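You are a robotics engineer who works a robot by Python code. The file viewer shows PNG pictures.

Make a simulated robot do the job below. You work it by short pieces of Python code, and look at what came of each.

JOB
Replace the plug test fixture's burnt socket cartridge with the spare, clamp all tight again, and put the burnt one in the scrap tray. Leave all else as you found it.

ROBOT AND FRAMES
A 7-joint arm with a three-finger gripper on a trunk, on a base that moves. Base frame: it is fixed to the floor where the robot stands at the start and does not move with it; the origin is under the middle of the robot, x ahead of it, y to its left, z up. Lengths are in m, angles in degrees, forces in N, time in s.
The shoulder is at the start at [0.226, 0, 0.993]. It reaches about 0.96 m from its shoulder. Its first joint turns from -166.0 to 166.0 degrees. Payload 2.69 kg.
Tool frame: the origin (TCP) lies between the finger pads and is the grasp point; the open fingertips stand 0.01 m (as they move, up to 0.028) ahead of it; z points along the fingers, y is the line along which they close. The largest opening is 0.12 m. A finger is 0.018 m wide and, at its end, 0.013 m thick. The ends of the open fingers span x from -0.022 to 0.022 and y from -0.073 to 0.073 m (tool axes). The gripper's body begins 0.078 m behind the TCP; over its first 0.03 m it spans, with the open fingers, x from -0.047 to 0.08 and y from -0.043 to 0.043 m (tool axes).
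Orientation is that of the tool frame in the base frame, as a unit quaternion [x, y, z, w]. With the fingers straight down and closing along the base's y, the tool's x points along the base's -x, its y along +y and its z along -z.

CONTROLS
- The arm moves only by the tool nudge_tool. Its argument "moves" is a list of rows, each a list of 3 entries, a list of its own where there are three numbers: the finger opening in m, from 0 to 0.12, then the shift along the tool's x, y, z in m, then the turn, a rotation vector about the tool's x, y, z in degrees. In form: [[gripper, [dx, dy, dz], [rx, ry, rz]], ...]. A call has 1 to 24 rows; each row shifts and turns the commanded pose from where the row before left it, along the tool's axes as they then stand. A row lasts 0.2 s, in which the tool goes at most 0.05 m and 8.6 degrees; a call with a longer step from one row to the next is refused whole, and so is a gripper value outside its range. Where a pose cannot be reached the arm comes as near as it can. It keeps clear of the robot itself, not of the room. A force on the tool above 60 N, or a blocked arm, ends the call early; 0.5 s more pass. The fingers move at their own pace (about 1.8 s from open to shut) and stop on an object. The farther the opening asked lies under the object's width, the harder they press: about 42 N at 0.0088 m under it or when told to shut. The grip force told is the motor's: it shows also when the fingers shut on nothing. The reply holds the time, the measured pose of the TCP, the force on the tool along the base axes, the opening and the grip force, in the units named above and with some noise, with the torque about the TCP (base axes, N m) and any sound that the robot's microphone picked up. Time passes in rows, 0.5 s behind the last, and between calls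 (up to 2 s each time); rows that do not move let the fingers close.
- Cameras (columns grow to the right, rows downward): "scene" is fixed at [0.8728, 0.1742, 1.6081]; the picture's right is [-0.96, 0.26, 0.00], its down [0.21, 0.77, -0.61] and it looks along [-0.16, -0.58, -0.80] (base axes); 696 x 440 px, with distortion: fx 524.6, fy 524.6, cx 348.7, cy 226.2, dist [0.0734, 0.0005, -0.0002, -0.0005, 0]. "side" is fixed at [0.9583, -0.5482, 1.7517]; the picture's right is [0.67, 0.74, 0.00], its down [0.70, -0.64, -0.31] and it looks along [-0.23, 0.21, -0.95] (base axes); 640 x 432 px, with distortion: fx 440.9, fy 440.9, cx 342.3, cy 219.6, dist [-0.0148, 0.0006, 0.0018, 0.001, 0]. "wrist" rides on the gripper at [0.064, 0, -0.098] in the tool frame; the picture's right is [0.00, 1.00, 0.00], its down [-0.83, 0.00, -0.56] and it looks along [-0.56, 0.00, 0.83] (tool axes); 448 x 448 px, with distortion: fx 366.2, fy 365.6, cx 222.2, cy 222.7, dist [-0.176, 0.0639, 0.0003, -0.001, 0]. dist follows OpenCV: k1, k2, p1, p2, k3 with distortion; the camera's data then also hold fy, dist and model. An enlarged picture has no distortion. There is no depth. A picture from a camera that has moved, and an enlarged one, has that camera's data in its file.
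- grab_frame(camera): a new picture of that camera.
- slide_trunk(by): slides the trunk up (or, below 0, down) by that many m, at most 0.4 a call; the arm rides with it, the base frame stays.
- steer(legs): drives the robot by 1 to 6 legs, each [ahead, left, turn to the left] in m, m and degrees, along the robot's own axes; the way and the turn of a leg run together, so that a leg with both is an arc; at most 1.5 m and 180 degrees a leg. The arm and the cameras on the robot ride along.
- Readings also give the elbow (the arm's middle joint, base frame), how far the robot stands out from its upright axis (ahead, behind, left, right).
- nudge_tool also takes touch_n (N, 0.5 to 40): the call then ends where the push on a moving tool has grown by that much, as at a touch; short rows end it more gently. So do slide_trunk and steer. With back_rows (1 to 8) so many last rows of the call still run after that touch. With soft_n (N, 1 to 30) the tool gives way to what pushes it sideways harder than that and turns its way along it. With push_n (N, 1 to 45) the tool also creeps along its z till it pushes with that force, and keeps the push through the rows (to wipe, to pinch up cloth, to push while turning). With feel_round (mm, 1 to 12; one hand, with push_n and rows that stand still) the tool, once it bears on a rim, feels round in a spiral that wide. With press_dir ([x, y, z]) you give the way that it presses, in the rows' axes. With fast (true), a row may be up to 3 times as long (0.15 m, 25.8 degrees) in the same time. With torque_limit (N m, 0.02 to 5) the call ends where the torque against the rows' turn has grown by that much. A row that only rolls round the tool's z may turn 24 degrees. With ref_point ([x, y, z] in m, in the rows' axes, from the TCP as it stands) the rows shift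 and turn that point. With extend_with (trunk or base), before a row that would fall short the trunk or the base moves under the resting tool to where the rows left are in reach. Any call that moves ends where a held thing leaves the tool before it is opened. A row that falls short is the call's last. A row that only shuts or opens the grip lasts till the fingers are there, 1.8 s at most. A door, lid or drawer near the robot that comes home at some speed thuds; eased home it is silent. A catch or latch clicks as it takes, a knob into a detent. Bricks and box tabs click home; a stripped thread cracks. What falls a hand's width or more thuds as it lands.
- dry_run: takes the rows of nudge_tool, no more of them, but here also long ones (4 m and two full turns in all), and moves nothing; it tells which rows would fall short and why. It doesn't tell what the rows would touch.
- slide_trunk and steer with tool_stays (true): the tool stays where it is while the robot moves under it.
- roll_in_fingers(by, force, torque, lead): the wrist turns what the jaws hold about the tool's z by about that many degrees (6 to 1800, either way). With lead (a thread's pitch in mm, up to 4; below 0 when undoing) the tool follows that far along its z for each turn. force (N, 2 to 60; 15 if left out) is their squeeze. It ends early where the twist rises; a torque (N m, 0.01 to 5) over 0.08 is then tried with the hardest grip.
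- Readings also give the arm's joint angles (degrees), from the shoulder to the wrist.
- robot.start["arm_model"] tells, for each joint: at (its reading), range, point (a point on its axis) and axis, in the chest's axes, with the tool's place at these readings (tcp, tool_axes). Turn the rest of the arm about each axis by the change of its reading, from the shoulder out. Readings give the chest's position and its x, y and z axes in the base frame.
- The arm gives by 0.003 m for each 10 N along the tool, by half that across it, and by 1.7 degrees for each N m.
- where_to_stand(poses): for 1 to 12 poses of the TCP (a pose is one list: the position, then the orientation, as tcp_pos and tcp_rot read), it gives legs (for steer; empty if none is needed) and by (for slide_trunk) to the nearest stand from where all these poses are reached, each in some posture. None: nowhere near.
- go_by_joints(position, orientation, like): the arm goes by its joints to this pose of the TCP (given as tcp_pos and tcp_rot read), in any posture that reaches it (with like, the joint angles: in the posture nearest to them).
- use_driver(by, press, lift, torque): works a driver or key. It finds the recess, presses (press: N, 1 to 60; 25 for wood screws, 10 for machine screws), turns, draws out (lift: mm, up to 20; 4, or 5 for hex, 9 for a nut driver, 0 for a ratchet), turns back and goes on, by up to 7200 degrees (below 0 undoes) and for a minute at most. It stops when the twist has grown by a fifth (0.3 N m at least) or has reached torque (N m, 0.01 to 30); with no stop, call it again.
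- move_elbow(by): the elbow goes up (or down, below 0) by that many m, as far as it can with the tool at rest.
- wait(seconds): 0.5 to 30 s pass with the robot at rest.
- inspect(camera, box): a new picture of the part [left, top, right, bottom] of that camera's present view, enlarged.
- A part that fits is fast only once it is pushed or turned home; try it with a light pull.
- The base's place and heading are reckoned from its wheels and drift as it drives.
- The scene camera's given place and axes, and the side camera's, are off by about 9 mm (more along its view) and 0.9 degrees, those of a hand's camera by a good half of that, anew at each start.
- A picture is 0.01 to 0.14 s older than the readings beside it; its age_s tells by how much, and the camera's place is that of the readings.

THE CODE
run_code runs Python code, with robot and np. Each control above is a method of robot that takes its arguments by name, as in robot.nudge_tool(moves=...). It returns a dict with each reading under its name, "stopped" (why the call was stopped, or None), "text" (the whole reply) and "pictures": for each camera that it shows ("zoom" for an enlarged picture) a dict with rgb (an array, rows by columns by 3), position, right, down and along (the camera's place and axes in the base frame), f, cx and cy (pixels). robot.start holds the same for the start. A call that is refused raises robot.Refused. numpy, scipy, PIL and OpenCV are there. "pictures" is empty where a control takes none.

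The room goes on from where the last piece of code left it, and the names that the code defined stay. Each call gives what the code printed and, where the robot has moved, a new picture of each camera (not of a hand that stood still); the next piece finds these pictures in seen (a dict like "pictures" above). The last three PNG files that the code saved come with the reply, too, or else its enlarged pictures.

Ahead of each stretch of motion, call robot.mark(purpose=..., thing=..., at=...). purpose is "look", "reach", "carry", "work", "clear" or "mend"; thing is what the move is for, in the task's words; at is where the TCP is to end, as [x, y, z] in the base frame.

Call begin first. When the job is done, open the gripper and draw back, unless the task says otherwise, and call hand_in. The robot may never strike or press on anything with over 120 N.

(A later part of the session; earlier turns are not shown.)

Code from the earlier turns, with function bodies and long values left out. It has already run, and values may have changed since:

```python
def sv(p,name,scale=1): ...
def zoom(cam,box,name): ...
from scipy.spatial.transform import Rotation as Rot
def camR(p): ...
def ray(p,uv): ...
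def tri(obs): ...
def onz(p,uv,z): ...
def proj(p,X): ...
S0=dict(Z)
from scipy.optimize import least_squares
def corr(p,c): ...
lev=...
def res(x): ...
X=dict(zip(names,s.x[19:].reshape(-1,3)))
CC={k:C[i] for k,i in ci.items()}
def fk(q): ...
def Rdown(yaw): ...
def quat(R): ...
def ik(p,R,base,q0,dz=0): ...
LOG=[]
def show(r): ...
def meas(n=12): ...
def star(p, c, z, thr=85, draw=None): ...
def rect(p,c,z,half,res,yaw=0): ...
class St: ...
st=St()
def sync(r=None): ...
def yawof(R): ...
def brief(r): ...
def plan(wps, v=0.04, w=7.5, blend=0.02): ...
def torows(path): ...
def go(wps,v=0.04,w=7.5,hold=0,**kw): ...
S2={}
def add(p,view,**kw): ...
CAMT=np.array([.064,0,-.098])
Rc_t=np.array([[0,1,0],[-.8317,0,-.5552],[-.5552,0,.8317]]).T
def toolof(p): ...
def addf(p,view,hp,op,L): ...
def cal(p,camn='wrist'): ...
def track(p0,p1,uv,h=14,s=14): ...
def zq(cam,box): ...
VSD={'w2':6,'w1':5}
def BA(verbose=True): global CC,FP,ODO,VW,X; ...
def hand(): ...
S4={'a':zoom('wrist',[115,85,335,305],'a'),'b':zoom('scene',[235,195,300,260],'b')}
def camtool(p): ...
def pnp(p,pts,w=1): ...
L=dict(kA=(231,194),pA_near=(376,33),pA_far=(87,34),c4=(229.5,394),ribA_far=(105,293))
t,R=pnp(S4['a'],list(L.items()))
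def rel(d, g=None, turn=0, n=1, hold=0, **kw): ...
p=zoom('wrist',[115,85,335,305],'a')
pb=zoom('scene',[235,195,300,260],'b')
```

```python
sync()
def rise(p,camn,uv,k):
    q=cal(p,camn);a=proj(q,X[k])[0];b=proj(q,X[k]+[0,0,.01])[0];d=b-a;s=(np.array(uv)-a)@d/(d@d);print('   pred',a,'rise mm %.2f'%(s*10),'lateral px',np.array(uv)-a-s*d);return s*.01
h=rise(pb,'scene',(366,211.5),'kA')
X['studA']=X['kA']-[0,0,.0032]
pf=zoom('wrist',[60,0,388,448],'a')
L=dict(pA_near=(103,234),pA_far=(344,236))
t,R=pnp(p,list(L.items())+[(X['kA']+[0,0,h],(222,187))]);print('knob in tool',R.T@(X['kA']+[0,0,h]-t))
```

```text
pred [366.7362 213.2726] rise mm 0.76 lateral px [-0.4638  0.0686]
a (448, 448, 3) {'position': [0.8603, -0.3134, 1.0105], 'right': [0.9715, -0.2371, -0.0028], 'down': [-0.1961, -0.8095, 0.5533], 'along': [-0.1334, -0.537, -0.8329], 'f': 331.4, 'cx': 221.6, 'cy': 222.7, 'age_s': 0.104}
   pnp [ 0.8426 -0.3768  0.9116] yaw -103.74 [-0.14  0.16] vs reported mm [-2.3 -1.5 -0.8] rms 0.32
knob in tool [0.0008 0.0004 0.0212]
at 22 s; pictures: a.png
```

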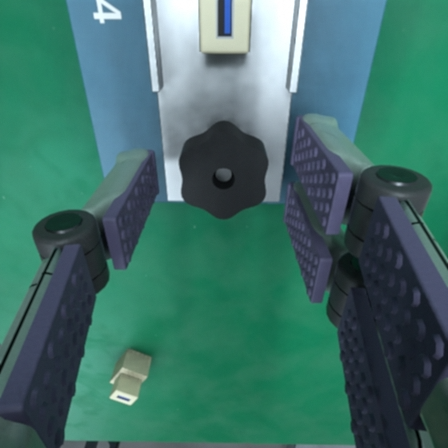

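```python
r=brief(robot.roll_in_fingers(by=-1080,force=25,lead=-0.7));sync()
hand();p=zoom('wrist',[115,85,335,305],'a');pb=zoom('scene',[235,195,300,260],'b')
```

```text
t 65.7 p [0.8428, -0.3758, 0.9184] yaw -103.6 tilt [ 0.59 -0.56] F [-0.3, 0.6, 0.5] T [0.0, -0.01, -0.01] open 0.0339 41.9 
   q [-39.4, 119.0, 81.8, 115.6, 60.9, 83.8, -153.8] trunk [-0.57, 0.043] stopped it has come off its thread and is still held ['fingers rolled: -1080.0', 'strokes: 7', 'stopped: it has come off its thread and is still held']
   hand(cam) [ 0.8421 -0.3753  0.9205] yaw -103.33 [ 0.56 -0.51] cmd [ 0.8428 -0.3758  0.9184] d [-0.7  0.5  2.1]
a (448, 448, 3) {'position': [0.8559, -0.3121, 1.0181], 'right': [0.973, -0.2305, 0.0116], 'down': [-0.1972, -0.8043, 0.5605], 'along': [-0.1198, -0.5477, -0.828], 'f': 715.6, 'cx': 217.7, 'cy': 281.9, 'age_s': 0.081}
b (441, 696, 3) {'position': [0.8728, 0.1742, 1.6081], 'right': [-0.9645, 0.2641, 0.0], 'down': [0.2101, 0.767, -0.6063], 'along': [-0.1601, -0.5847, -0.7953], 'f': 3561.1, 'cx': 897.5, 'cy': 211.4, 'age_s': 0.093}
at 66 s; pictures: scene, wrist, side, a.png, b.png
```

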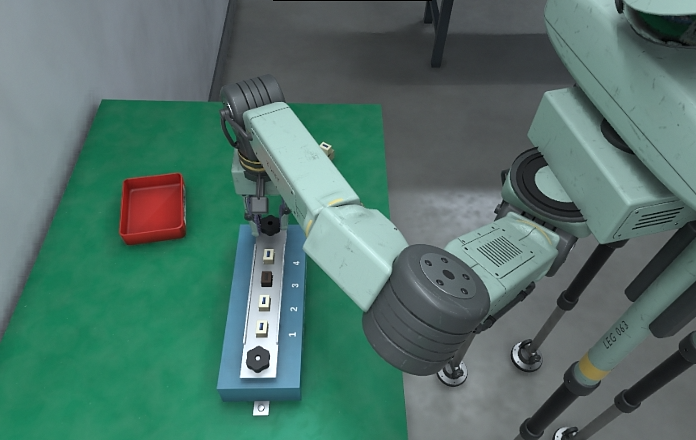

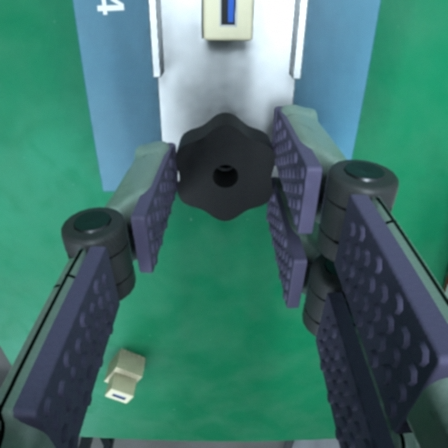

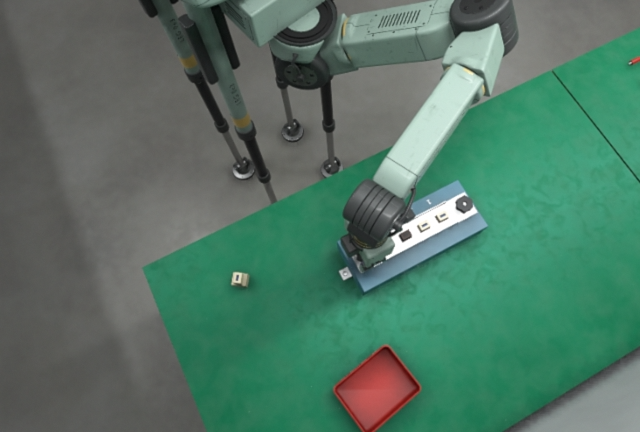

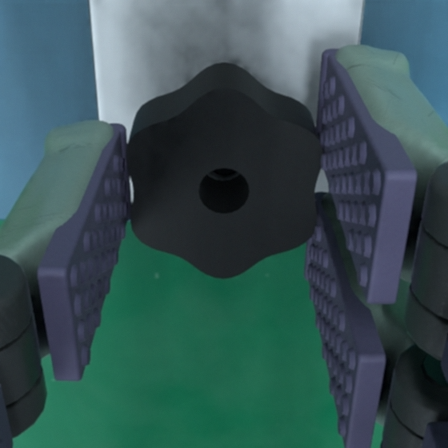

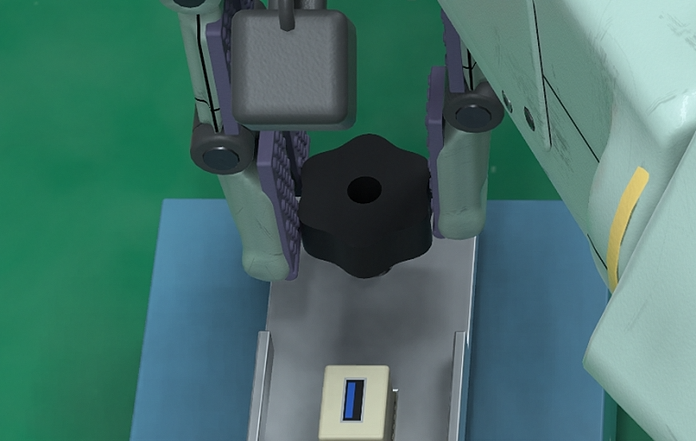

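```python
h=rise(pb,'scene',(364.5,189.5),'kA')
O=(X['kA']+X['kB'])/2;U=(X['kB']-X['kA'])*[1,1,0];U/=np.linalg.norm(U);N=np.array([U[1],-U[0],0])
def fx(n,u,z): return np.array([*(O+n*N+u*U)[:2],z])
print(O,U,np.degrees(np.arctan2(U[1],U[0])))
spotA=fx(.115,-.06,.842)
robot.mark(purpose='carry',thing='first clamp knob, to the table',at=spotA.tolist())
r=go([(st.p+[0,0,.024],st.R,0.,.008),(fx(.108,-.063,.93),175,0.),(spotA+[0,0,.007],165.8,0.,.03)])
p=zoom('wrist',[115,85,335,305],'a');pb=zoom('scene',[235,195,300,260],'b')
```

```text
pred [366.7362 213.2726] rise mm 9.79 lateral px [ 1.2536 -0.1855]
[ 0.8718 -0.2621  0.8896] [ 0.2445  0.9697 -0.    ] 75.84915544963691
t 70.0 p [0.9678, -0.3483, 0.849] yaw 166.0 tilt [0.01 0.11] F [0.6, 0.1, -0.4] T [0.0, -0.03, -0.01] open 0.0339 41.9 
   q [-32.9, 99.7, 85.3, 96.7, 79.9, 93.6, -50.7] trunk [-0.57, 0.043] stopped None ["joints allow a turn about the tool's z of: [220.0, -130.0]"]
   err mm [-0.9  0.1  0. ] rows 19
a (448, 448, 3) {'position': [1.0299, -0.3622, 0.9481], 'right': [-0.2393, -0.9709, -0.0027], 'down': [-0.8084, 0.1977, 0.5545], 'along': [-0.5379, 0.1348, -0.8321], 'f': 715.6, 'cx': 217.7, 'cy': 281.9, 'age_s': 0.094}
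b (441, 696, 3) {'position': [0.8728, 0.1742, 1.6081], 'right': [-0.9645, 0.2641, 0.0], 'down': [0.2101, 0.767, -0.6063], 'along': [-0.1601, -0.5847, -0.7953], 'f': 3561.1, 'cx': 897.5, 'cy': 211.4, 'age_s': 0.073}
at 70 s; pictures: scene, wrist, side, a.png, b.png
```

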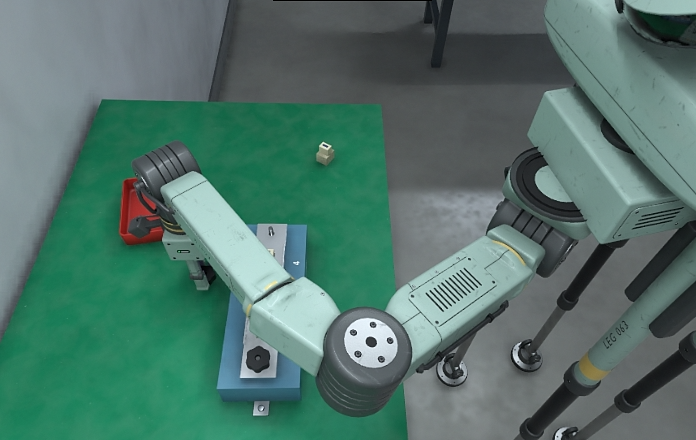

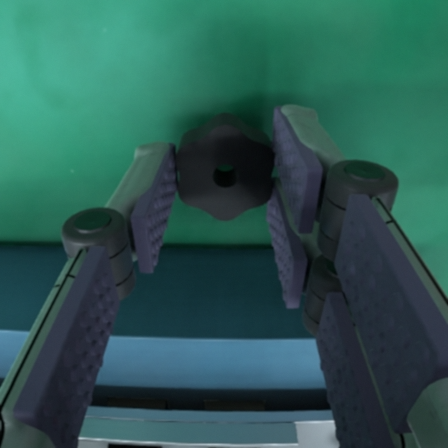

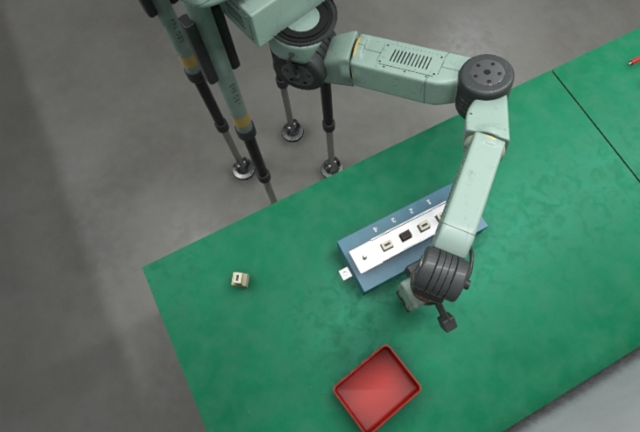

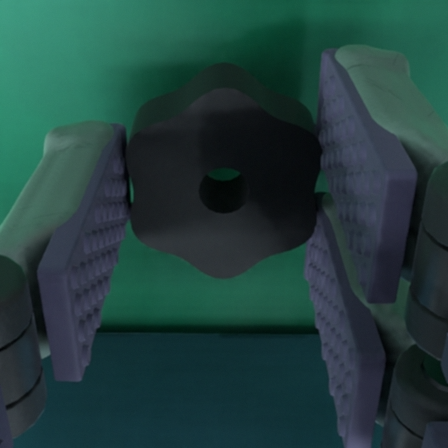

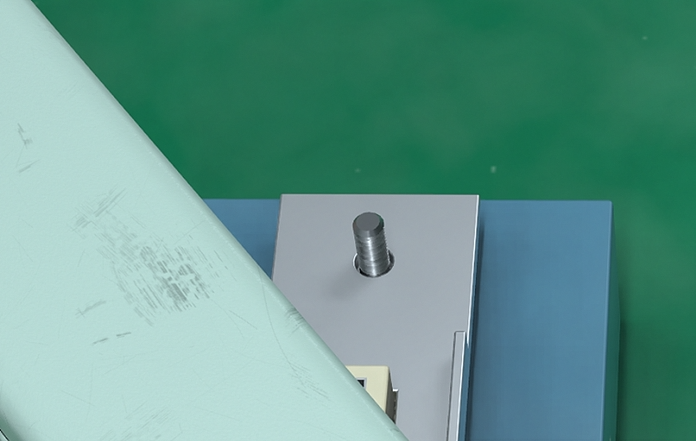

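```python
SA=pb
r=rel([0,0,-.012],n=8,touch_n=2.5)
```

```text
t 72.2 p [0.9675, -0.348, 0.8392] yaw 166.1 tilt [0.01 0.11] F [0.2, 1.2, -0.2] T [0.02, -0.01, 0.01] open 0.0339 42.0 
   q [-32.9, 99.0, 86.2, 97.0, 80.7, 92.8, -50.9] trunk [-0.571, 0.043] stopped stopped in row 8: the force on the tool changed by as much as was asked; the commanded pose now lies on the row's line, as far along as the tool got ["joints allow a turn about the tool's z of: [220.0, -130.0]", "stopped in row 8: the force on the tool changed by as much as was asked; the commanded pose now lies on the row's line, as far along as the tool got"]
at 72 s; pictures: scene, wrist, side
```

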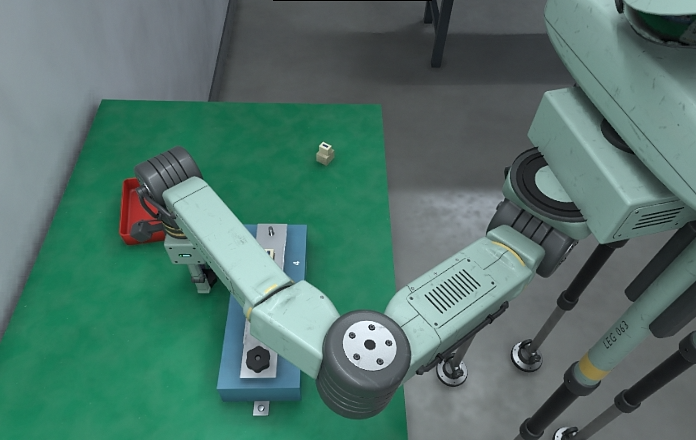

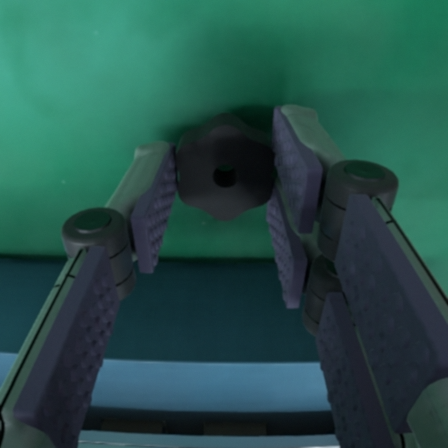

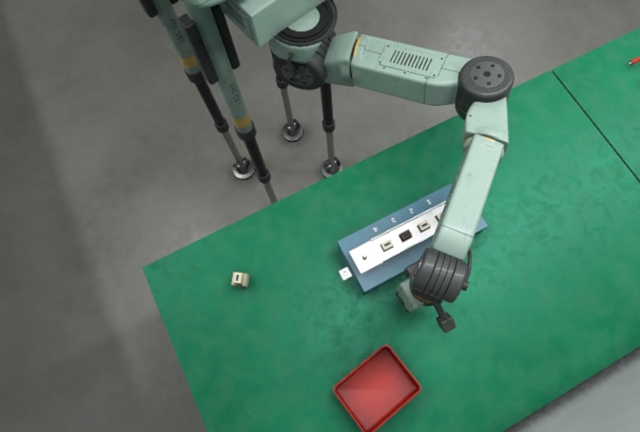

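```python
putA=(np.array(LOG[-1]['tcp_pos']),st.R.copy());hand()
def go2(pre,wps,hold=0,v=0.04,w=7.5,**kw):
    # first a row that only sets the grip, then the path
    st.g=pre;path=[(st.p,st.R,pre)]+plan(wps,v,w);path+=[path[-1]]*hold;rows=torows(path);rows[0]=[pre,[0,0,0],[0,0,0]]
    assert len(rows)<=24,len(rows)
    r=brief(robot.nudge_tool(moves=rows,**kw));st.p,st.R,st.g=path[-1]
    if r['stopped']: sync(r)
    else: print('   err mm',((np.array(r['tcp_pos'])-st.p)*1000).round(1),'rows',len(rows))
    return r
def grip(g,n=1):
    st.g=g;return brief(robot.nudge_tool(moves=[[g,[0,0,0],[0,0,0]]]*n))
robot.mark(purpose='clear',thing='first clamp knob',at=st.p.tolist())
grip(.046)
gB=np.array([*X['kB'][:2],.908])
robot.mark(purpose='reach',thing='clamp knob at the socket 1 end of the fixture',at=gB.tolist())
r=go([(st.p+[0,0,.025],st.R,.046,.025),(fx(.10,-.03,.94),145,.046),(gB+[0,0,.035],77,.046),(gB,75.7,.046,.015)],hold=3)
hand();p=zoom('wrist',[75,0,375,300],'a');pb=zoom('side',[385,250,445,310],'b')
```

```text
hand(cam) [ 0.9667 -0.347   0.8397] yaw 166.10 [0.   0.19] cmd [ 0.9675 -0.348   0.8392] d [-0.8  1.   0.5]
t 73.2 p [0.9688, -0.3474, 0.8391] yaw 166.1 tilt [0.01 0.11] F [0.8, -0.7, 0.7] T [0.03, -0.01, -0.03] open 0.0456 0.1 
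   q [-32.8, 99.0, 86.2, 96.8, 80.7, 92.8, -50.8] trunk [-0.571, 0.043] stopped None ['mean force: [0.12, 0.09, -0.07]', "joints allow a turn about the tool's z of: [220.0, -130.0]"]
t 77.5 p [0.9032, -0.1473, 0.9079] yaw 75.5 tilt [-0.09 -0.07] F [-0.8, -0.2, 0.2] T [-0.03, 0.02, 0.01] open 0.0456 0.1 
   q [-65.0, 104.0, 76.4, 111.3, 71.9, 97.2, 55.1] trunk [-0.571, 0.043] stopped None ['mean force: [0.23, 0.22, 0.06]', "joints allow a turn about the tool's z of: [120.0, -230.0]"]
   err mm [ 2.6  0.8 -0.1] rows 21
   hand(cam) [ 0.9023 -0.1473  0.9091] yaw 75.69 [-0.04  0.13] cmd [ 0.9006 -0.1481  0.908 ] d [1.8 0.8 1.1]
a (448, 448, 3) {'position': [0.8866, -0.2095, 1.007], 'right': [-0.969, 0.2471, 0.0013], 'down': [0.2059, 0.8046, 0.5569], 'along': [0.1366, 0.5399, -0.8306], 'f': 498.9, 'cx': 218.9, 'cy': 336.1, 'age_s': 0.08}
b (435, 640, 3) {'position': [0.9583, -0.5482, 1.7517], 'right': [0.6719, 0.7407, 0.0], 'down': [0.7039, -0.6386, -0.311], 'along': [-0.2303, 0.2089, -0.9504], 'f': 3196.2, 'cx': -207.1, 'cy': -219.9, 'age_s': 0.073}
at 78 s; pictures: scene, wrist, side, a.png, b.png
```

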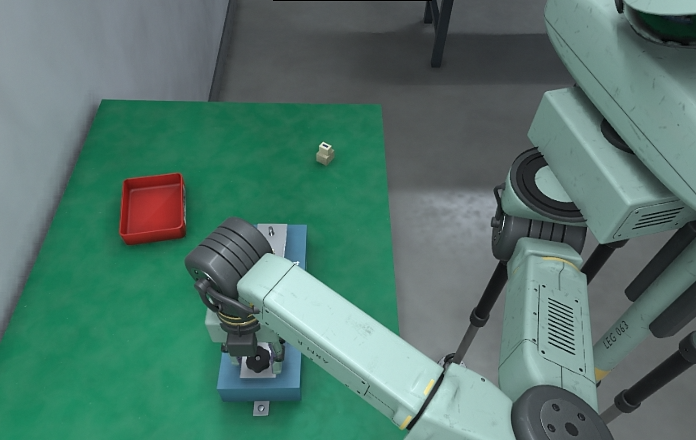

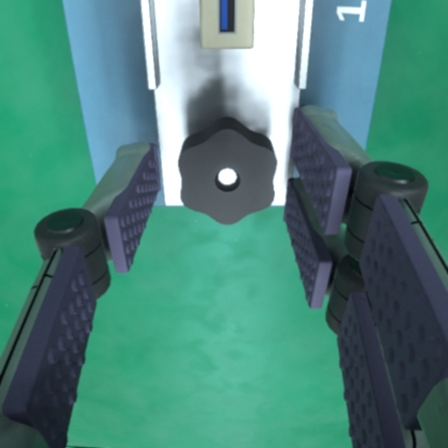

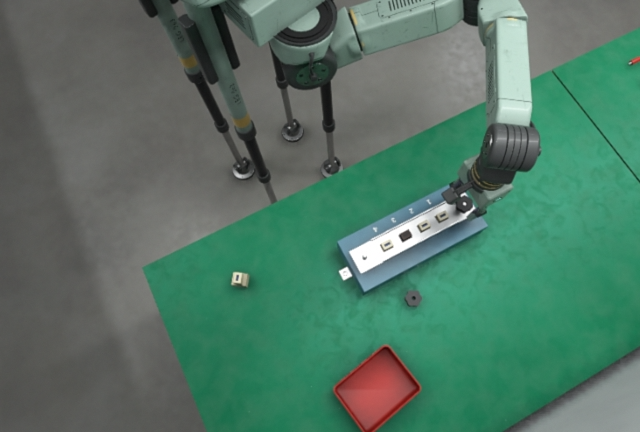

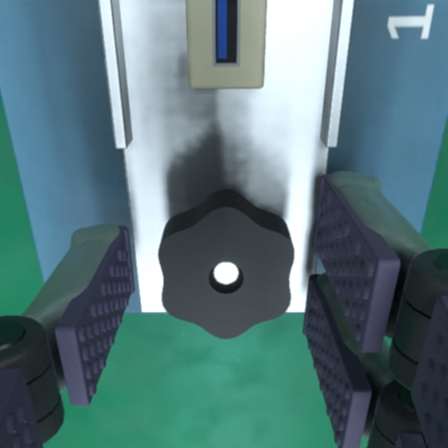

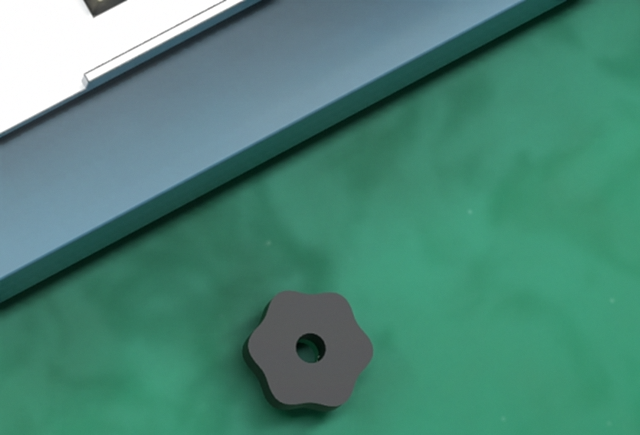

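```python
KA_side=pb;print('knob A on table',onz(cal(pb,'side'),(311,348),.8213))
L=dict(kB=(226,277),c1=(226.5,27),pB_far=(141,312),ribB_near=(338,146),ribB_far=(116,148))
L.pop('c1')
t,R=pnp(p,list(L.items()));d=R.T@(X['kB']-t);print('knob in tool',d)
add(p,'w5',**L);VSD['w5']=3
r=rel(st.R@[d[0],d[1],0],g=0.026,hold=4)
hand();p=zoom('wrist',[115,85,335,305],'a')
```

```text
knob A on table [ 0.9684 -0.3487  0.8213]
   pnp [ 0.9018 -0.1485  0.9082] yaw 75.72 [-0.04  0.14] vs reported mm [-0.5 -1.2 -1. ] rms 0.54
knob in tool [-0.      0.0013  0.0186]
t 78.6 p [0.902, -0.1477, 0.9088] yaw 75.5 tilt [ 0.07 -0.09] F [0.1, 0.1, -0.1] T [0.03, -0.03, 0.05] open 0.0343 30.3 
   q [-65.2, 104.0, 76.4, 111.5, 71.9, 97.1, 54.9] trunk [-0.571, 0.043] stopped None ['mean force: [0.12, -0.21, -0.06]', "joints allow a turn about the tool's z of: [120.0, -140.0]"]
   hand(cam) [ 0.9021 -0.1482  0.9093] yaw 75.80 [0.06 0.03] cmd [ 0.8993 -0.1478  0.908 ] d [ 2.8 -0.4  1.3]
a (448, 448, 3) {'position': [0.8863, -0.2103, 1.0073], 'right': [-0.9695, 0.2453, -0.0009], 'down': [0.2034, 0.8061, 0.5558], 'along': [0.1371, 0.5387, -0.8313], 'f': 715.6, 'cx': 217.7, 'cy': 281.9, 'age_s': 0.076}
at 79 s; pictures: scene, wrist, side, a.png
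```

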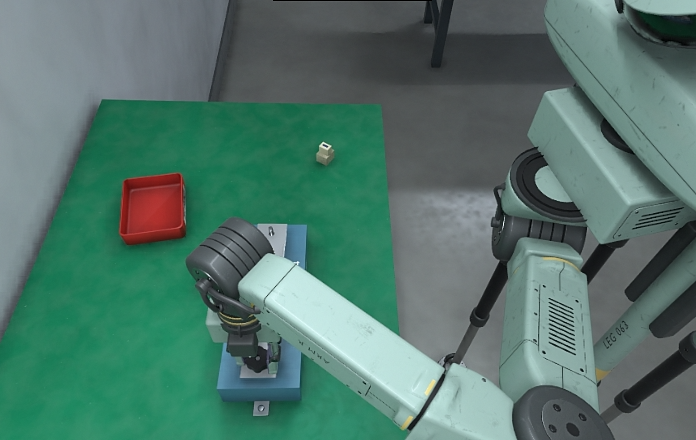

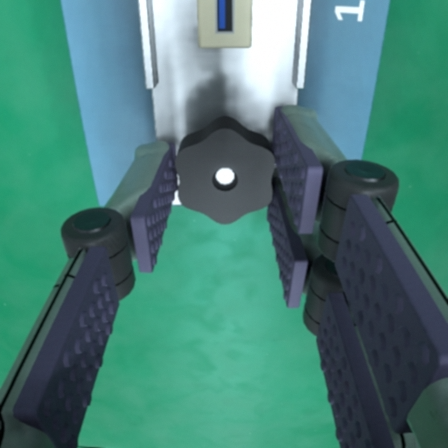

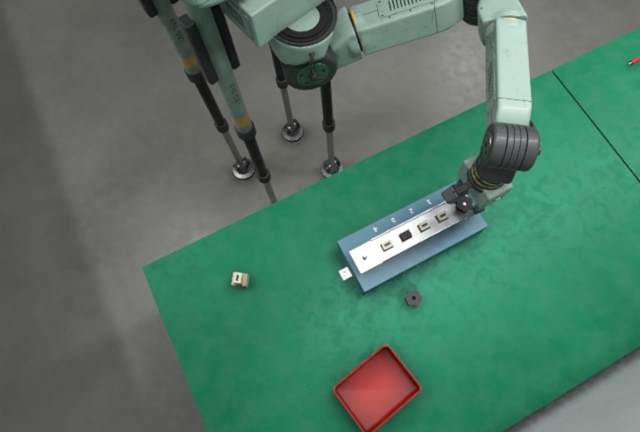

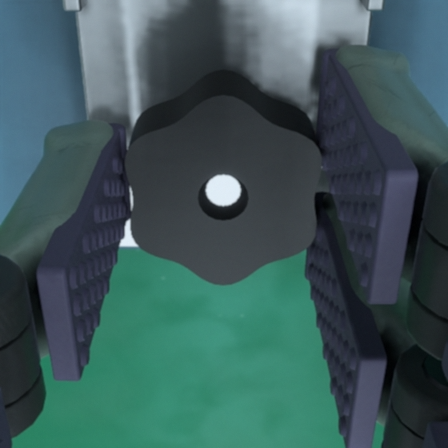

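```python
GB=dict(p=np.array(LOG[-1]['tcp_pos']),cmd=st.p.copy(),pic=p)
robot.mark(purpose='work',thing='clamp knob at the socket 1 end: unscrew',at=[0.902,-0.1477,0.918])
r=brief(robot.roll_in_fingers(by=-1620,force=25,torque=2.0,lead=-1.0));sync()
hand();p=zoom('wrist',[115,85,335,305],'a');pb=zoom('side',[430,170,500,240],'b')
```

```text
t 137.7 p [0.9004, -0.1475, 0.9189] yaw -164.0 tilt [-1.1   0.42] F [0.5, 1.3, 0.0] T [0.04, -0.01, 0.01] open 0.0343 41.9 
   q [-66.0, 111.2, 79.7, 110.0, 66.2, 92.9, -62.8] trunk [-0.569, 0.044] stopped it has come off its thread and is still held ['fingers rolled: -1561.0', 'strokes: 10', 'stopped: it has come off its thread and is still held']
   hand(cam) [ 0.9007 -0.1468  0.919 ] yaw -163.75 [-1.07  0.34] cmd [ 0.9004 -0.1475  0.9189] d [0.3 0.7 0.1]
a (448, 448, 3) {'position': [0.964, -0.1295, 1.0159], 'right': [0.2798, -0.96, -0.011], 'down': [-0.788, -0.2361, 0.5686], 'along': [-0.5485, -0.1504, -0.8225], 'f': 715.6, 'cx': 217.7, 'cy': 281.9, 'age_s': 0.09}
b (435, 640, 3) {'position': [0.9583, -0.5482, 1.7517], 'right': [0.6719, 0.7407, 0.0], 'down': [0.7039, -0.6386, -0.311], 'along': [-0.2303, 0.2089, -0.9504], 'f': 2736.7, 'cx': -442.5, 'cy': 308.9, 'age_s': 0.083}
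at 138 s; pictures: scene, wrist, side, a.png, b.png
```

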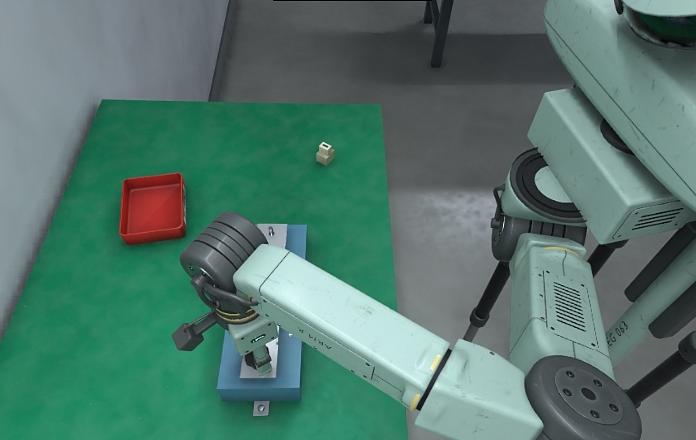

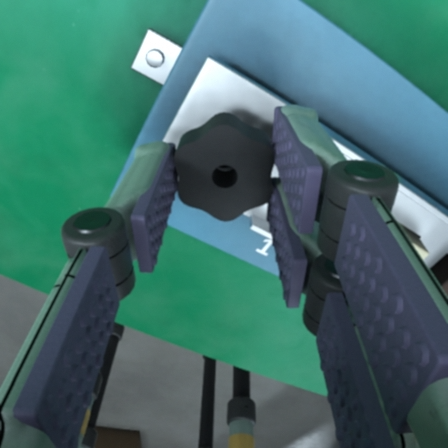

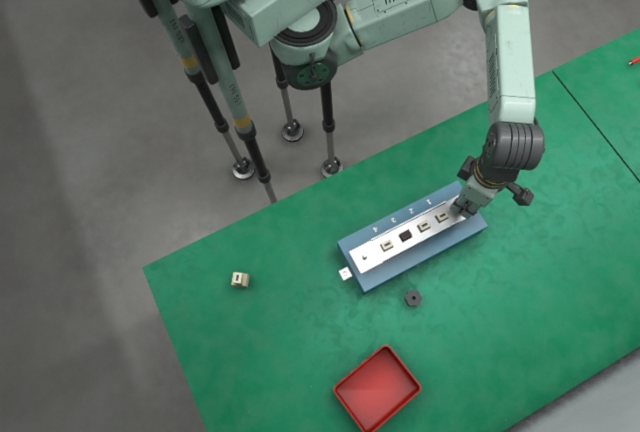

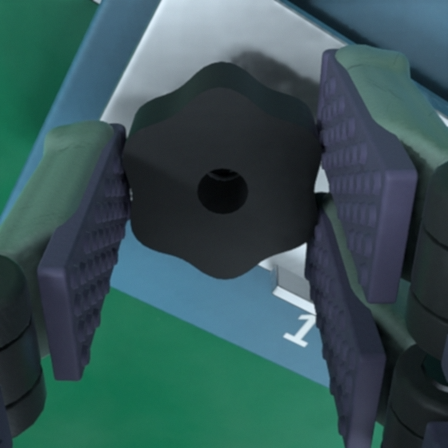

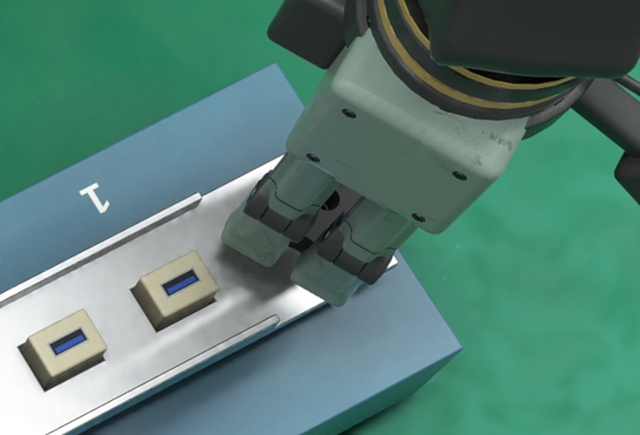

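```python
spotB=fx(.115,.06,.840)
robot.mark(purpose='carry',thing='second clamp knob, to the table',at=spotB.tolist())
r=go([(st.p+[0,0,.024],st.R,0.,.008),(fx(.108,.063,.93),170,0.),(spotB+[0,0,.005],165.8,0.,.03)])
r=rel([0,0,-.0105],n=7,touch_n=2.5);hand()
p=zoom('wrist',[115,85,335,305],'a');pb=zoom('side',[430,170,500,240],'b')
```

```text
t 140.4 p [0.9984, -0.2312, 0.8434] yaw 166.0 tilt [-0.1   0.13] F [-0.1, 0.3, 0.0] T [0.01, -0.02, -0.03] open 0.0343 41.7 
   q [-44.9, 103.3, 89.5, 94.5, 76.8, 89.6, -36.1] trunk [-0.569, 0.044] stopped None ["joints allow a turn about the tool's z of: [210.0, -140.0]"]
   err mm [ 0.4  0.8 -1.6] rows 12
t 142.2 p [0.9982, -0.2307, 0.8384] yaw 166.1 tilt [-0.1   0.13] F [0.4, 0.9, 0.5] T [0.01, -0.03, -0.01] open 0.0343 41.8 
   q [-44.9, 102.8, 90.0, 94.7, 77.2, 89.1, -36.2] trunk [-0.569, 0.044] stopped stopped in row 6: the force on the tool changed by as much as was asked; the commanded pose now lies on the row's line, as far along as the tool got ["joints allow a turn about the tool's z of: [210.0, -140.0]", "stopped in row 6: the force on the tool changed by as much as was asked; the commanded pose now lies on the row's line, as far along as the tool got"]
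   hand(cam) [ 0.9993 -0.2301  0.8394] yaw 166.26 [-0.09  0.15] cmd [ 0.9982 -0.2307  0.8384] d [1.1 0.6 1. ]
a (448, 448, 3) {'position': [1.0616, -0.2456, 0.9373], 'right': [-0.2375, -0.9714, -0.0022], 'down': [-0.8071, 0.196, 0.557], 'along': [-0.5407, 0.1341, -0.8305], 'f': 715.6, 'cx': 217.7, 'cy': 281.9, 'age_s': 0.092}
b (435, 640, 3) {'position': [0.9583, -0.5482, 1.7517], 'right': [0.6719, 0.7407, 0.0], 'down': [0.7039, -0.6386, -0.311], 'along': [-0.2303, 0.2089, -0.9504], 'f': 2736.7, 'cx': -442.5, 'cy': 308.9, 'age_s': 0.085}
at 142 s; pictures: scene, wrist, side, a.png, b.png
```

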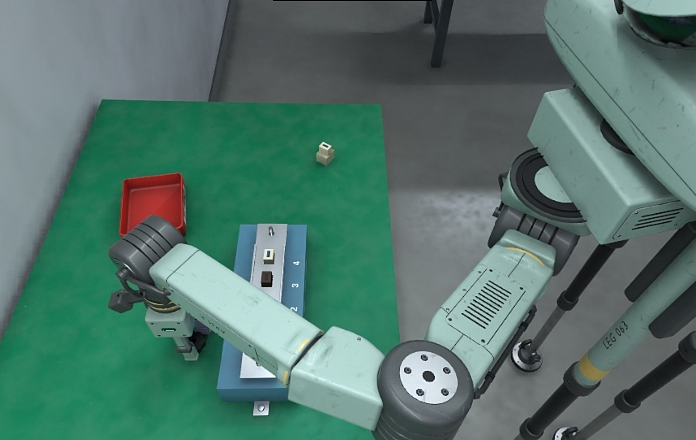

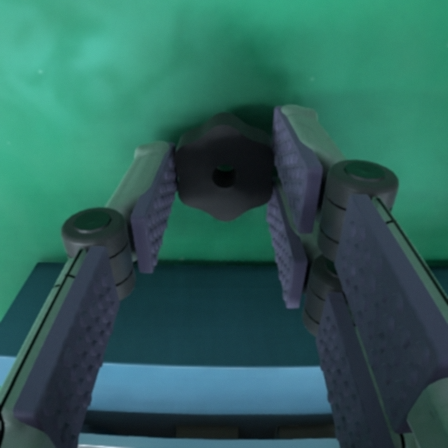

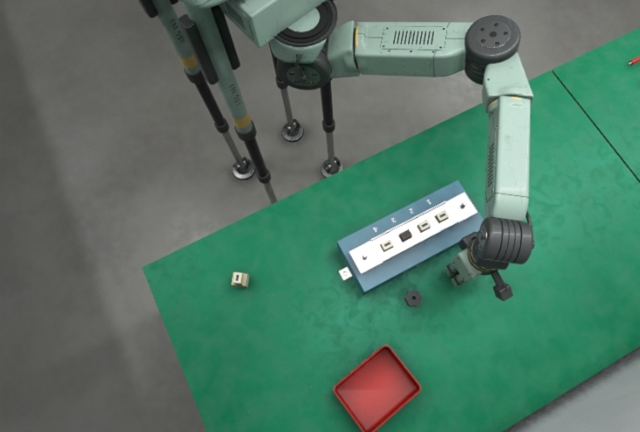

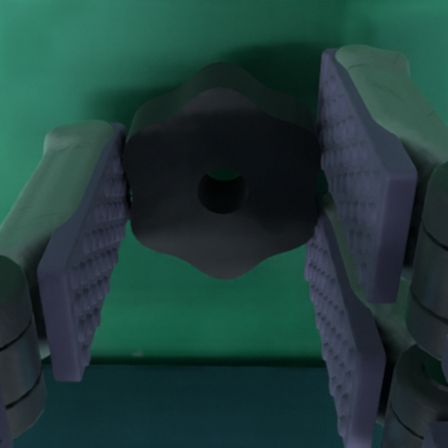

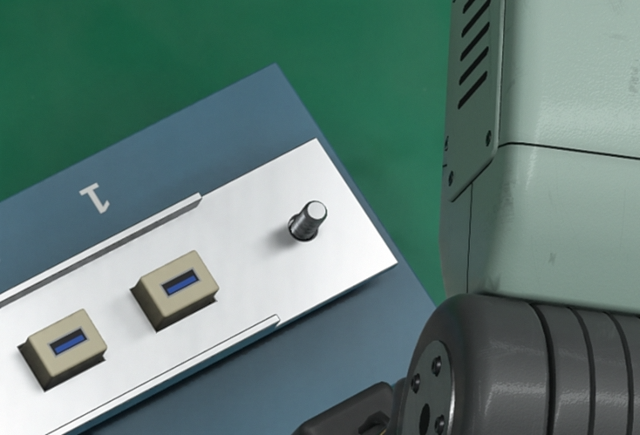

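```python
SB=pb;putB=(np.array(LOG[-1]['tcp_pos']),st.R.copy())
def below(p,camn,uv,k): return rise(p,camn,uv,k)
below(S0['h'],'wrist',(92,101),'pA_near');below(S0['a'],'scene',(428,404),'pB_near')
robot.mark(purpose='clear',thing='second clamp knob',at=st.p.tolist())
grip(.046)
gP=fx(0,0,.8945)-[.001,0,0]
robot.mark(purpose='reach',thing='clamp plate',at=gP.tolist())
r=go([(st.p+[0,0,.025],st.R,.046,.025),(fx(.095,.05,.935),140,.066),(gP+[0,0,.035],77,.066),(gP,75.8,.066,.015)],hold=3)
hand();p=zoom('wrist',[0,0,448,448],'a');pb=zoom('scene',[215,210,325,400],'b');pc=zoom('side',[335,175,495,305],'c')
```

```text
pred [ 90.0072 117.568 ] rise mm -4.52 lateral px [-1.2343 -0.244 ]
   pred [427.4281 395.9014] rise mm -5.08 lateral px [-1.1079  0.2367]
t 142.7 p [0.9981, -0.2308, 0.8384] yaw 166.0 tilt [-0.1   0.13] F [-0.2, 0.1, 0.3] T [-0.01, -0.02, 0.02] open 0.0456 0.0 
   q [-44.9, 102.8, 90.0, 94.7, 77.2, 89.1, -36.2] trunk [-0.569, 0.044] stopped None ['mean force: [-0.07, -0.22, -0.04]', "joints allow a turn about the tool's z of: [210.0, -140.0]"]
t 147.0 p [0.8693, -0.2631, 0.8943] yaw 75.4 tilt [ 0.37 -0.29] F [0.2, 0.3, -0.1] T [0.01, 0.0, 0.0] open 0.0655 0.1 
   q [-52.6, 102.3, 75.6, 118.0, 72.5, 96.2, 36.3] trunk [-0.569, 0.044] stopped None ['mean force: [0.25, 0.05, -0.01]', "joints allow a turn about the tool's z of: [140.0, -210.0]"]
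   err mm [-1.5 -1.  -0.2] rows 21
   hand(cam) [ 0.8716 -0.2632  0.8956] yaw 75.52 [ 0.39 -0.28] cmd [ 0.8708 -0.2621  0.8945] d [ 0.7 -1.2  1.1]
a (448, 448, 3) {'position': [0.8549, -0.3247, 0.9938], 'right': [-0.9682, 0.25, -0.0078], 'down': [0.2042, 0.808, 0.5526], 'along': [0.1444, 0.5335, -0.8334], 'f': 324.8, 'cx': 221.4, 'cy': 222.8, 'age_s': 0.103}
b (441, 696, 3) {'position': [0.8728, 0.1742, 1.6081], 'right': [-0.9645, 0.2641, 0.0], 'down': [0.2101, 0.767, -0.6063], 'along': [-0.1601, -0.5847, -0.7953], 'f': 1225.1, 'cx': 530.7, 'cy': 37.8, 'age_s': 0.082}
c (435, 640, 3) {'position': [0.9583, -0.5482, 1.7517], 'right': [0.6719, 0.7407, 0.0], 'down': [0.7039, -0.6386, -0.311], 'along': [-0.2303, 0.2089, -0.9504], 'f': 1474.3, 'cx': 76.4, 'cy': 149.7, 'age_s': 0.096}
at 147 s; pictures: scene, wrist, side, a.png, b.png, c.png
```

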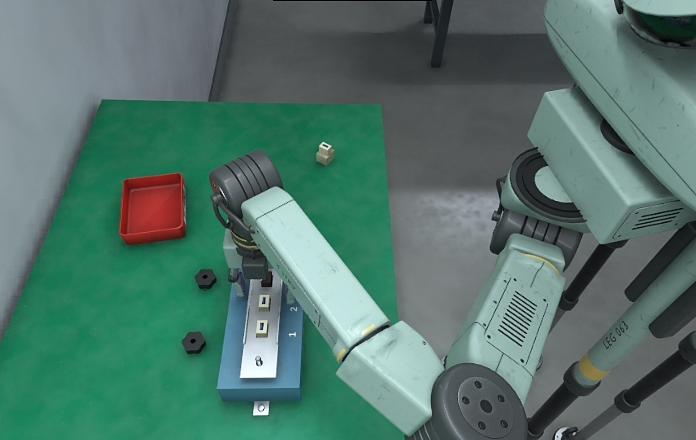

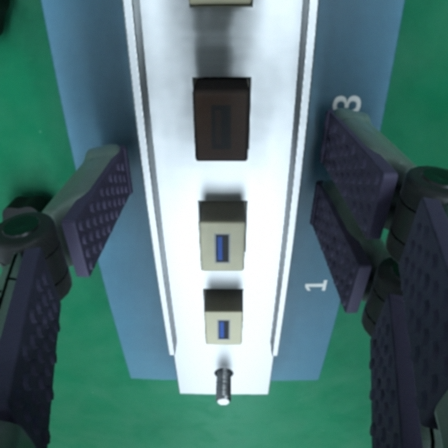

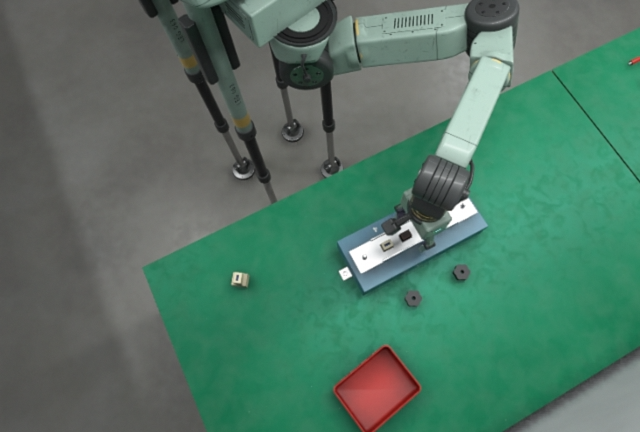

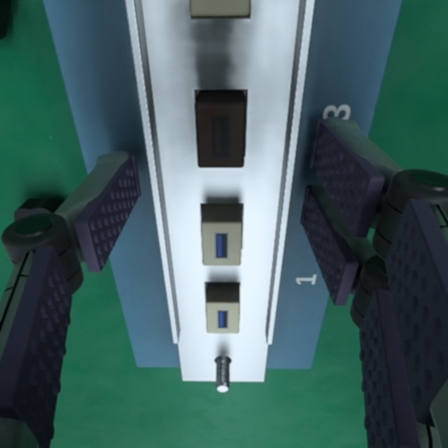

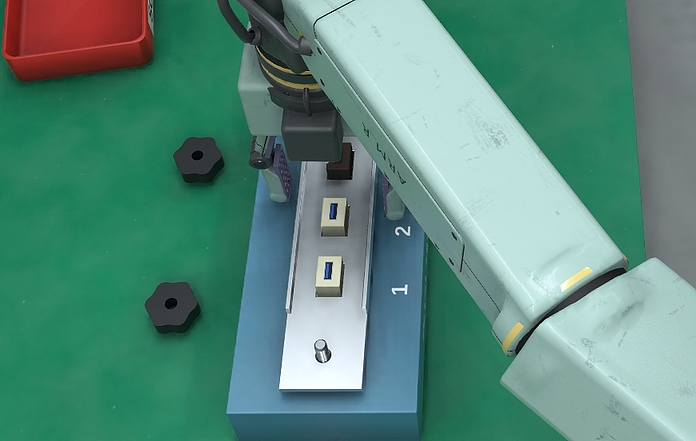

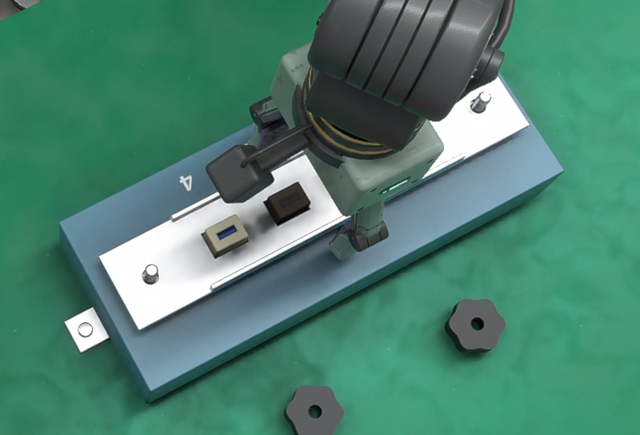

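```python
S6={'full':p,'sc':pb,'si':pc}
S6['a']=zoom('wrist',[120,220,330,430],'a');S6['b']=zoom('wrist',[120,65,330,275],'b')
S6['kn']=zoom('side',[395,250,480,320],'c')
```

```text
a (448, 448, 3) {'position': [0.8549, -0.3247, 0.9938], 'right': [-0.9682, 0.25, -0.0078], 'down': [0.2042, 0.808, 0.5526], 'along': [0.1444, 0.5335, -0.8334], 'f': 726.9, 'cx': 217.2, 'cy': 5.3, 'age_s': 0.103}
b (448, 448, 3) {'position': [0.8549, -0.3247, 0.9938], 'right': [-0.9682, 0.25, -0.0078], 'down': [0.2042, 0.808, 0.5526], 'along': [0.1444, 0.5335, -0.8334], 'f': 744.6, 'cx': 217.4, 'cy': 338.3, 'age_s': 0.103}
c (435, 640, 3) {'position': [0.9583, -0.5482, 1.7517], 'right': [0.6719, 0.7407, 0.0], 'down': [0.7039, -0.6386, -0.311], 'along': [-0.2303, 0.2089, -0.9504], 'f': 2740.2, 'cx': -271.9, 'cy': -188.6, 'age_s': 0.096}
at 147 s; pictures: a.png, b.png, c.png
```

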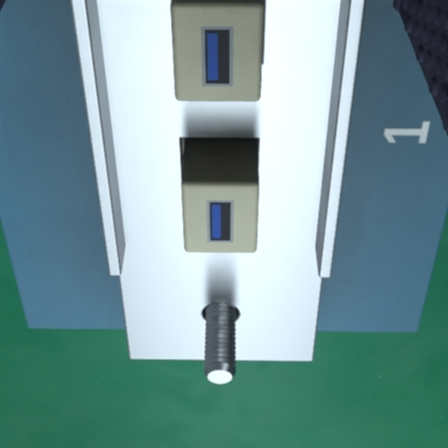

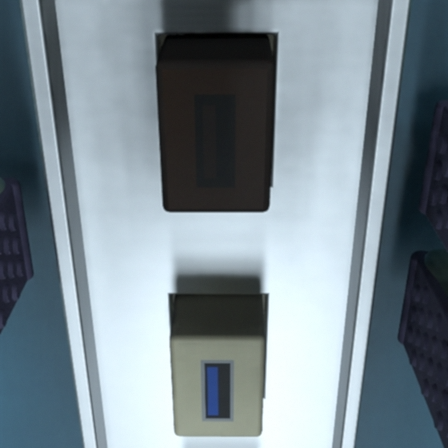

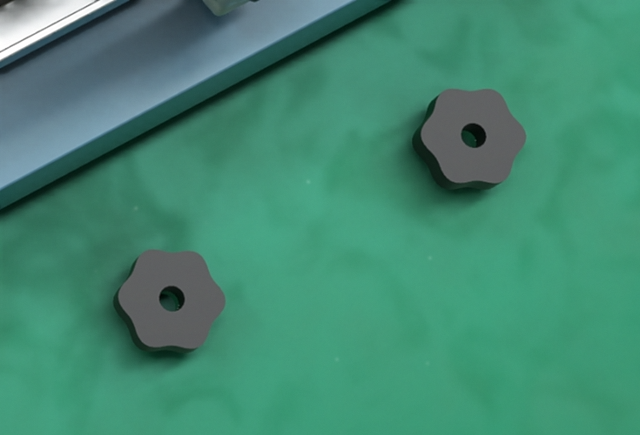

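```python
La=dict(c1=(220.5,221),c2=(217.5,56.5),studB=(219.5,376),pB_near=(313,361),pB_far=(130,359),bB_near=(417,332),bB_far=(28,328),ribB_near=(330,277),ribB_far=(110,275))
Lb=dict(c3=(215,142),c2=(217.5,391))
add(S6['a'],'w6',**La);add(S6['b'],'w6',**Lb);VSD['w6']=3;VSD['w3']=3;VSD['w0']=3
add(S2['b'],'w2',c2=(226,176));add(S0['e'],'side',c2=(177,279));add(SB,'side',studB=(316,210));add(S0['a'],'scene',studB=(321,283.5))
add(SA,'scene',studA=(368.5,221.5));add(S2['g'],'w3',studA=(220.5,236.5));add(S0['d'],'side',studA=(210.5,253))
lev[1].append('c2');lev.append(['studA','studB'])
BA()
def pnp2(LL,w=1):
    t0,R0=toolof(LL[0][0]);D=[(camtool(p),np.array([X[k] if isinstance(k,str) else k for k,_ in pts]),np.array([uv for _,uv in pts],float)) for p,pts in [(p,list(d.items()) if isinstance(d,dict) else d) for p,d in LL]]
    def f(x):
        R=Rot.from_rotvec(x[3:]).as_matrix()@R0
        return np.concatenate([(proj(q,(P-t0-x[:3])@R)-UV).ravel() for q,P,UV in D]+[x[:3]/.003*w,x[3:]/.002*w])
    s=least_squares(f,np.zeros(6),x_scale=.001);R=Rot.from_rotvec(s.x[3:]).as_matrix()@R0;t=t0+s.x[:3]
    print('   pnp',t,'n,u mm',(np.array([(t-O)@N,(t-O)@U])*1000).round(2),'yaw %.2f'%yawof(R),np.degrees(R[:2,2]).round(2),'vs reported mm',(s.x[:3]*1000).round(1),'rms %.2f'%np.sqrt(np.mean(s.fun[:-6]**2)));return t,R
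O=(X['studA']+X['studB'])/2;U=(X['studB']-X['studA'])*[1,1,0];U/=np.linalg.norm(U);N=np.array([U[1],-U[0],0]);YAW=np.degrees(np.arctan2(U[1],U[0]));print(O,YAW)
def nu(P): return (np.array([(P-O)@N,(P-O)@U,P[2]])*1000).round(2)
for k in X: print(k,nu(X[k]))
t,R=pnp2([(S6['a'],La),(S6['b'],Lb)])
```

```text
cost 77.55482002287809 418 max 3.5702026920659335
[[-0.0003  0.0005 -0.0041]
 [ 0.0049  0.0005  0.0067]
 [ 0.0009  0.0029  0.0115]] [[-0.2197  1.1658 -1.207 ]
 [-0.3331 -0.0069 -0.2608]
 [ 0.1156 -0.6109 -0.1644]] sd wrist [0.0003 0.0005 0.0007 0.0013 0.0017 0.0019] odo [ 0.001  -0.0003  0.0005] fp [0.0131 0.0088 0.0004] {0.0498: np.float64(0.02814877140603181), 0.12: np.float64(0.009754023036143422)}
{'w0': array([ 0. , -0.1,  0.1,  0.5, -0.1, -0.3]), 'w1': array([ 0.4,  0.4,  1.1, -0.5, -0.4,  0.5]), 'w2': array([-1.3, -1.3,  0.5, -0.9,  0.4, -3.4]), 'w3': array([ 0.3,  0.4,  0.6,  0.6, -0.8, -0.2]), 'w4': array([-0. ,  0. , -0.5, -0.2,  0.1, -0.2]), 'w5': array([-0.1, -0.8, -0.3, -0.2,  0. ,  0.2]), 'w6': array([-0.1,  0.6, -0.4, -0.1,  0.6,  1.5])}
kA [ 0.8435 -0.3757  0.8902] [0.0005 0.0005 0.0009]
kB [ 0.901  -0.1478  0.8902] [0.0006 0.0007 0.0009]
c1 [ 0.8882 -0.1978  0.8832] [0.0005 0.0006 0.0009]
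c4 [ 0.8562 -0.3255  0.8834] [0.0005 0.0005 0.0009]
c3 [ 0.8669 -0.2827  0.8834] [0.0005 0.0005 0.0009]
pA_near [ 0.8135 -0.3904  0.8698] [0.0005 0.0005 0.0009]
pA_far [ 0.8632 -0.4028  0.8698] [0.0005 0.0005 0.0009]
pB_near [ 0.8813 -0.1202  0.8699] [0.0006 0.0008 0.0009]
pB_far [ 0.931  -0.1327  0.8701] [0.0006 0.0008 0.0009]
bA_near [ 0.7784 -0.3916  0.8547] [0.0005 0.0005 0.0009]
bA_far [ 0.8936 -0.4206  0.8547] [0.0006 0.0006 0.001 ]
bB_near [ 0.8512 -0.1026  0.8547] [0.0006 0.0008 0.0009]
bB_far [ 0.9661 -0.132   0.8549] [0.0007 0.0008 0.001 ]
spare [ 0.695  -0.5941  0.8403] [0.0009 0.0009 0.001 ]
sp1 [ 0.6974 -0.5746  0.8221] [0.0008 0.0009 0.001 ]
sp1b [ 0.6971 -0.5744  0.8014] [0.0008 0.0009 0.001 ]
sp2 [ 0.7149 -0.5936  0.8223] [0.0008 0.0009 0.001 ]
sp2b [ 0.7149 -0.5935  0.8013] [0.0009 0.001  0.0011]
sp3 [ 0.6754 -0.5948  0.8222] [0.0009 0.001  0.001 ]
sp3b [ 0.6752 -0.5947  0.8014] [0.0009 0.001  0.001 ]
tcorner [ 0.5279 -0.737   0.8014] [0.002  0.002  0.0011]
ribA_near [ 0.8256 -0.3421  0.8791] [0.0005 0.0005 0.0009]
ribA_far [ 0.8753 -0.3544  0.879 ] [0.0005 0.0005 0.0009]
ribB_near [ 0.8693 -0.1686  0.8788] [0.0005 0.0007 0.0009]
ribB_far [ 0.9188 -0.1809  0.8789] [0.0006 0.0007 0.0009]
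c2 [ 0.8775 -0.2402  0.8834] [0.0005 0.0006 0.0009]
studB [ 0.901  -0.1476  0.887 ] [0.0006 0.0007 0.0009]
studA [ 0.8436 -0.3754  0.887 ] [0.0005 0.0005 0.0009]
[ 0.8723 -0.2615  0.887 ] 75.85990127099534
kA [  -0.06 -117.71  890.23]
kB [ -0.02 117.31 890.15]
c1 [ -0.19  65.64 883.24]
c4 [ -0.04 -65.93 883.37]
c3 [ -0.11 -21.82 883.39]
pA_near [ -25.61 -139.29  869.8 ]
pA_far [  25.66 -139.23  869.78]
pB_near [-25.81 139.24 869.9 ]
pB_far [ 25.4  139.24 870.06]
bA_near [ -59.35 -149.04  854.66]
bA_far [  59.52 -149.06  854.72]
bB_near [-59.33 148.96 854.66]
bB_far [ 59.31 148.56 854.89]
spare [ -90.68 -365.82  840.33]
sp1 [ -93.19 -346.29  822.1 ]
sp1b [ -93.45 -346.23  801.41]
sp2 [ -71.51 -360.47  822.25]
sp2b [ -71.57 -360.36  801.33]
sp3 [-109.57 -371.24  822.21]
sp3b [-109.77 -371.28  801.4 ]
tcorner [-217.81 -545.21  801.37]
ribA_near [-25.64 -89.59 879.05]
ribA_far [ 25.6  -89.35 879.01]
ribB_near [-25.68  89.37 878.82]
ribB_far [ 25.4   89.56 878.89]
c2 [ -0.15  21.97 883.35]
studB [ -0.   117.47 887.03]
studA [  -0.   -117.47  887.01]
   pnp [ 0.8713 -0.2626  0.8952] n,u mm [-0.73 -1.31] yaw 75.61 [ 0.36 -0.28] vs reported mm [-0.3  0.6 -0.4] rms 0.45
at 147 s; pictures: none, as the robot has not moved
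```

```python
r=rel(N*.0005+U*.0012,g=0.04,turn=.25,hold=5)
hand();S7={'a':zoom('wrist',[120,220,330,430],'a'),'b':zoom('wrist',[120,65,330,275],'b')}
def trk(p0,p1,L,h=12,s=14,th=.8):
    out={}
    for k,uv in L.items():
        u2,sc_=track(p0,p1,uv,h,s)
        if sc_>th: out[k]=u2
    return out
La7=trk(S6['a'],S7['a'],La,h=24);Lb7=trk(S6['b'],S7['b'],Lb,h=50)
print({k:(np.array(La7[k])-La[k]).round(1) for k in La7},{k:(np.array(Lb7[k])-Lb[k]).round(1) for k in Lb7})
t,R=pnp2([(S7['a'],{k:v for k,v in La7.items() if k[0] in 'csb'}),(S7['b'],Lb7)])
GP=dict(t=t,R=R,cmd=st.p.copy(),cmdR=st.R.copy(),read=np.array(r['tcp_pos']))
```

```text
t 148.3 p [0.8722, -0.2609, 0.8943] yaw 75.9 tilt [ 0.21 -0.27] F [-0.1, -0.4, -0.1] T [0.02, 0.0, -0.01] open 0.052 42.2 
   q [-52.8, 102.3, 75.6, 118.0, 72.5, 96.2, 36.0] trunk [-0.569, 0.044] stopped None ['mean force: [-0.14, -0.13, 0.1]', "joints allow a turn about the tool's z of: [140.0, -210.0]"]
   hand(cam) [ 0.8711 -0.2606  0.8948] yaw 76.18 [ 0.37 -0.3 ] cmd [ 0.8716 -0.261   0.8945] d [-0.5  0.5  0.3]
a (448, 448, 3) {'position': [0.8552, -0.3222, 0.993], 'right': [-0.971, 0.239, -0.0075], 'down': [0.1951, 0.8105, 0.5523], 'along': [0.138, 0.5348, -0.8336], 'f': 726.9, 'cx': 217.2, 'cy': 5.3, 'age_s': 0.097}
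b (448, 448, 3) {'position': [0.8552, -0.3222, 0.993], 'right': [-0.971, 0.239, -0.0075], 'down': [0.1951, 0.8105, 0.5523], 'along': [0.138, 0.5348, -0.8336], 'f': 744.6, 'cx': 217.4, 'cy': 338.3, 'age_s': 0.097}
{'c1': array([-3.1, -5. ]), 'c2': array([-1.4, -6.5]), 'studB': array([-4.5, -3.5]), 'pB_near': array([-2.7, -2.5]), 'pB_far': array([-3.2, -3.3]), 'bB_near': array([-4.1, -2.2]), 'bB_far': array([-5.3, -3.9]), 'ribB_near': array([-1.6, -3. ]), 'ribB_far': array([-2.3, -4.2])} {'c3': array([  0.8, -10.6]), 'c2': array([-0.9, -6.5])}
   pnp [ 0.8716 -0.2613  0.8953] n,u mm [-0.73  0.09] yaw 76.12 [ 0.33 -0.28] vs reported mm [ 0.5 -0.7  0.5] rms 0.50
at 148 s; pictures: scene, wrist, side, a.png, b.png
```

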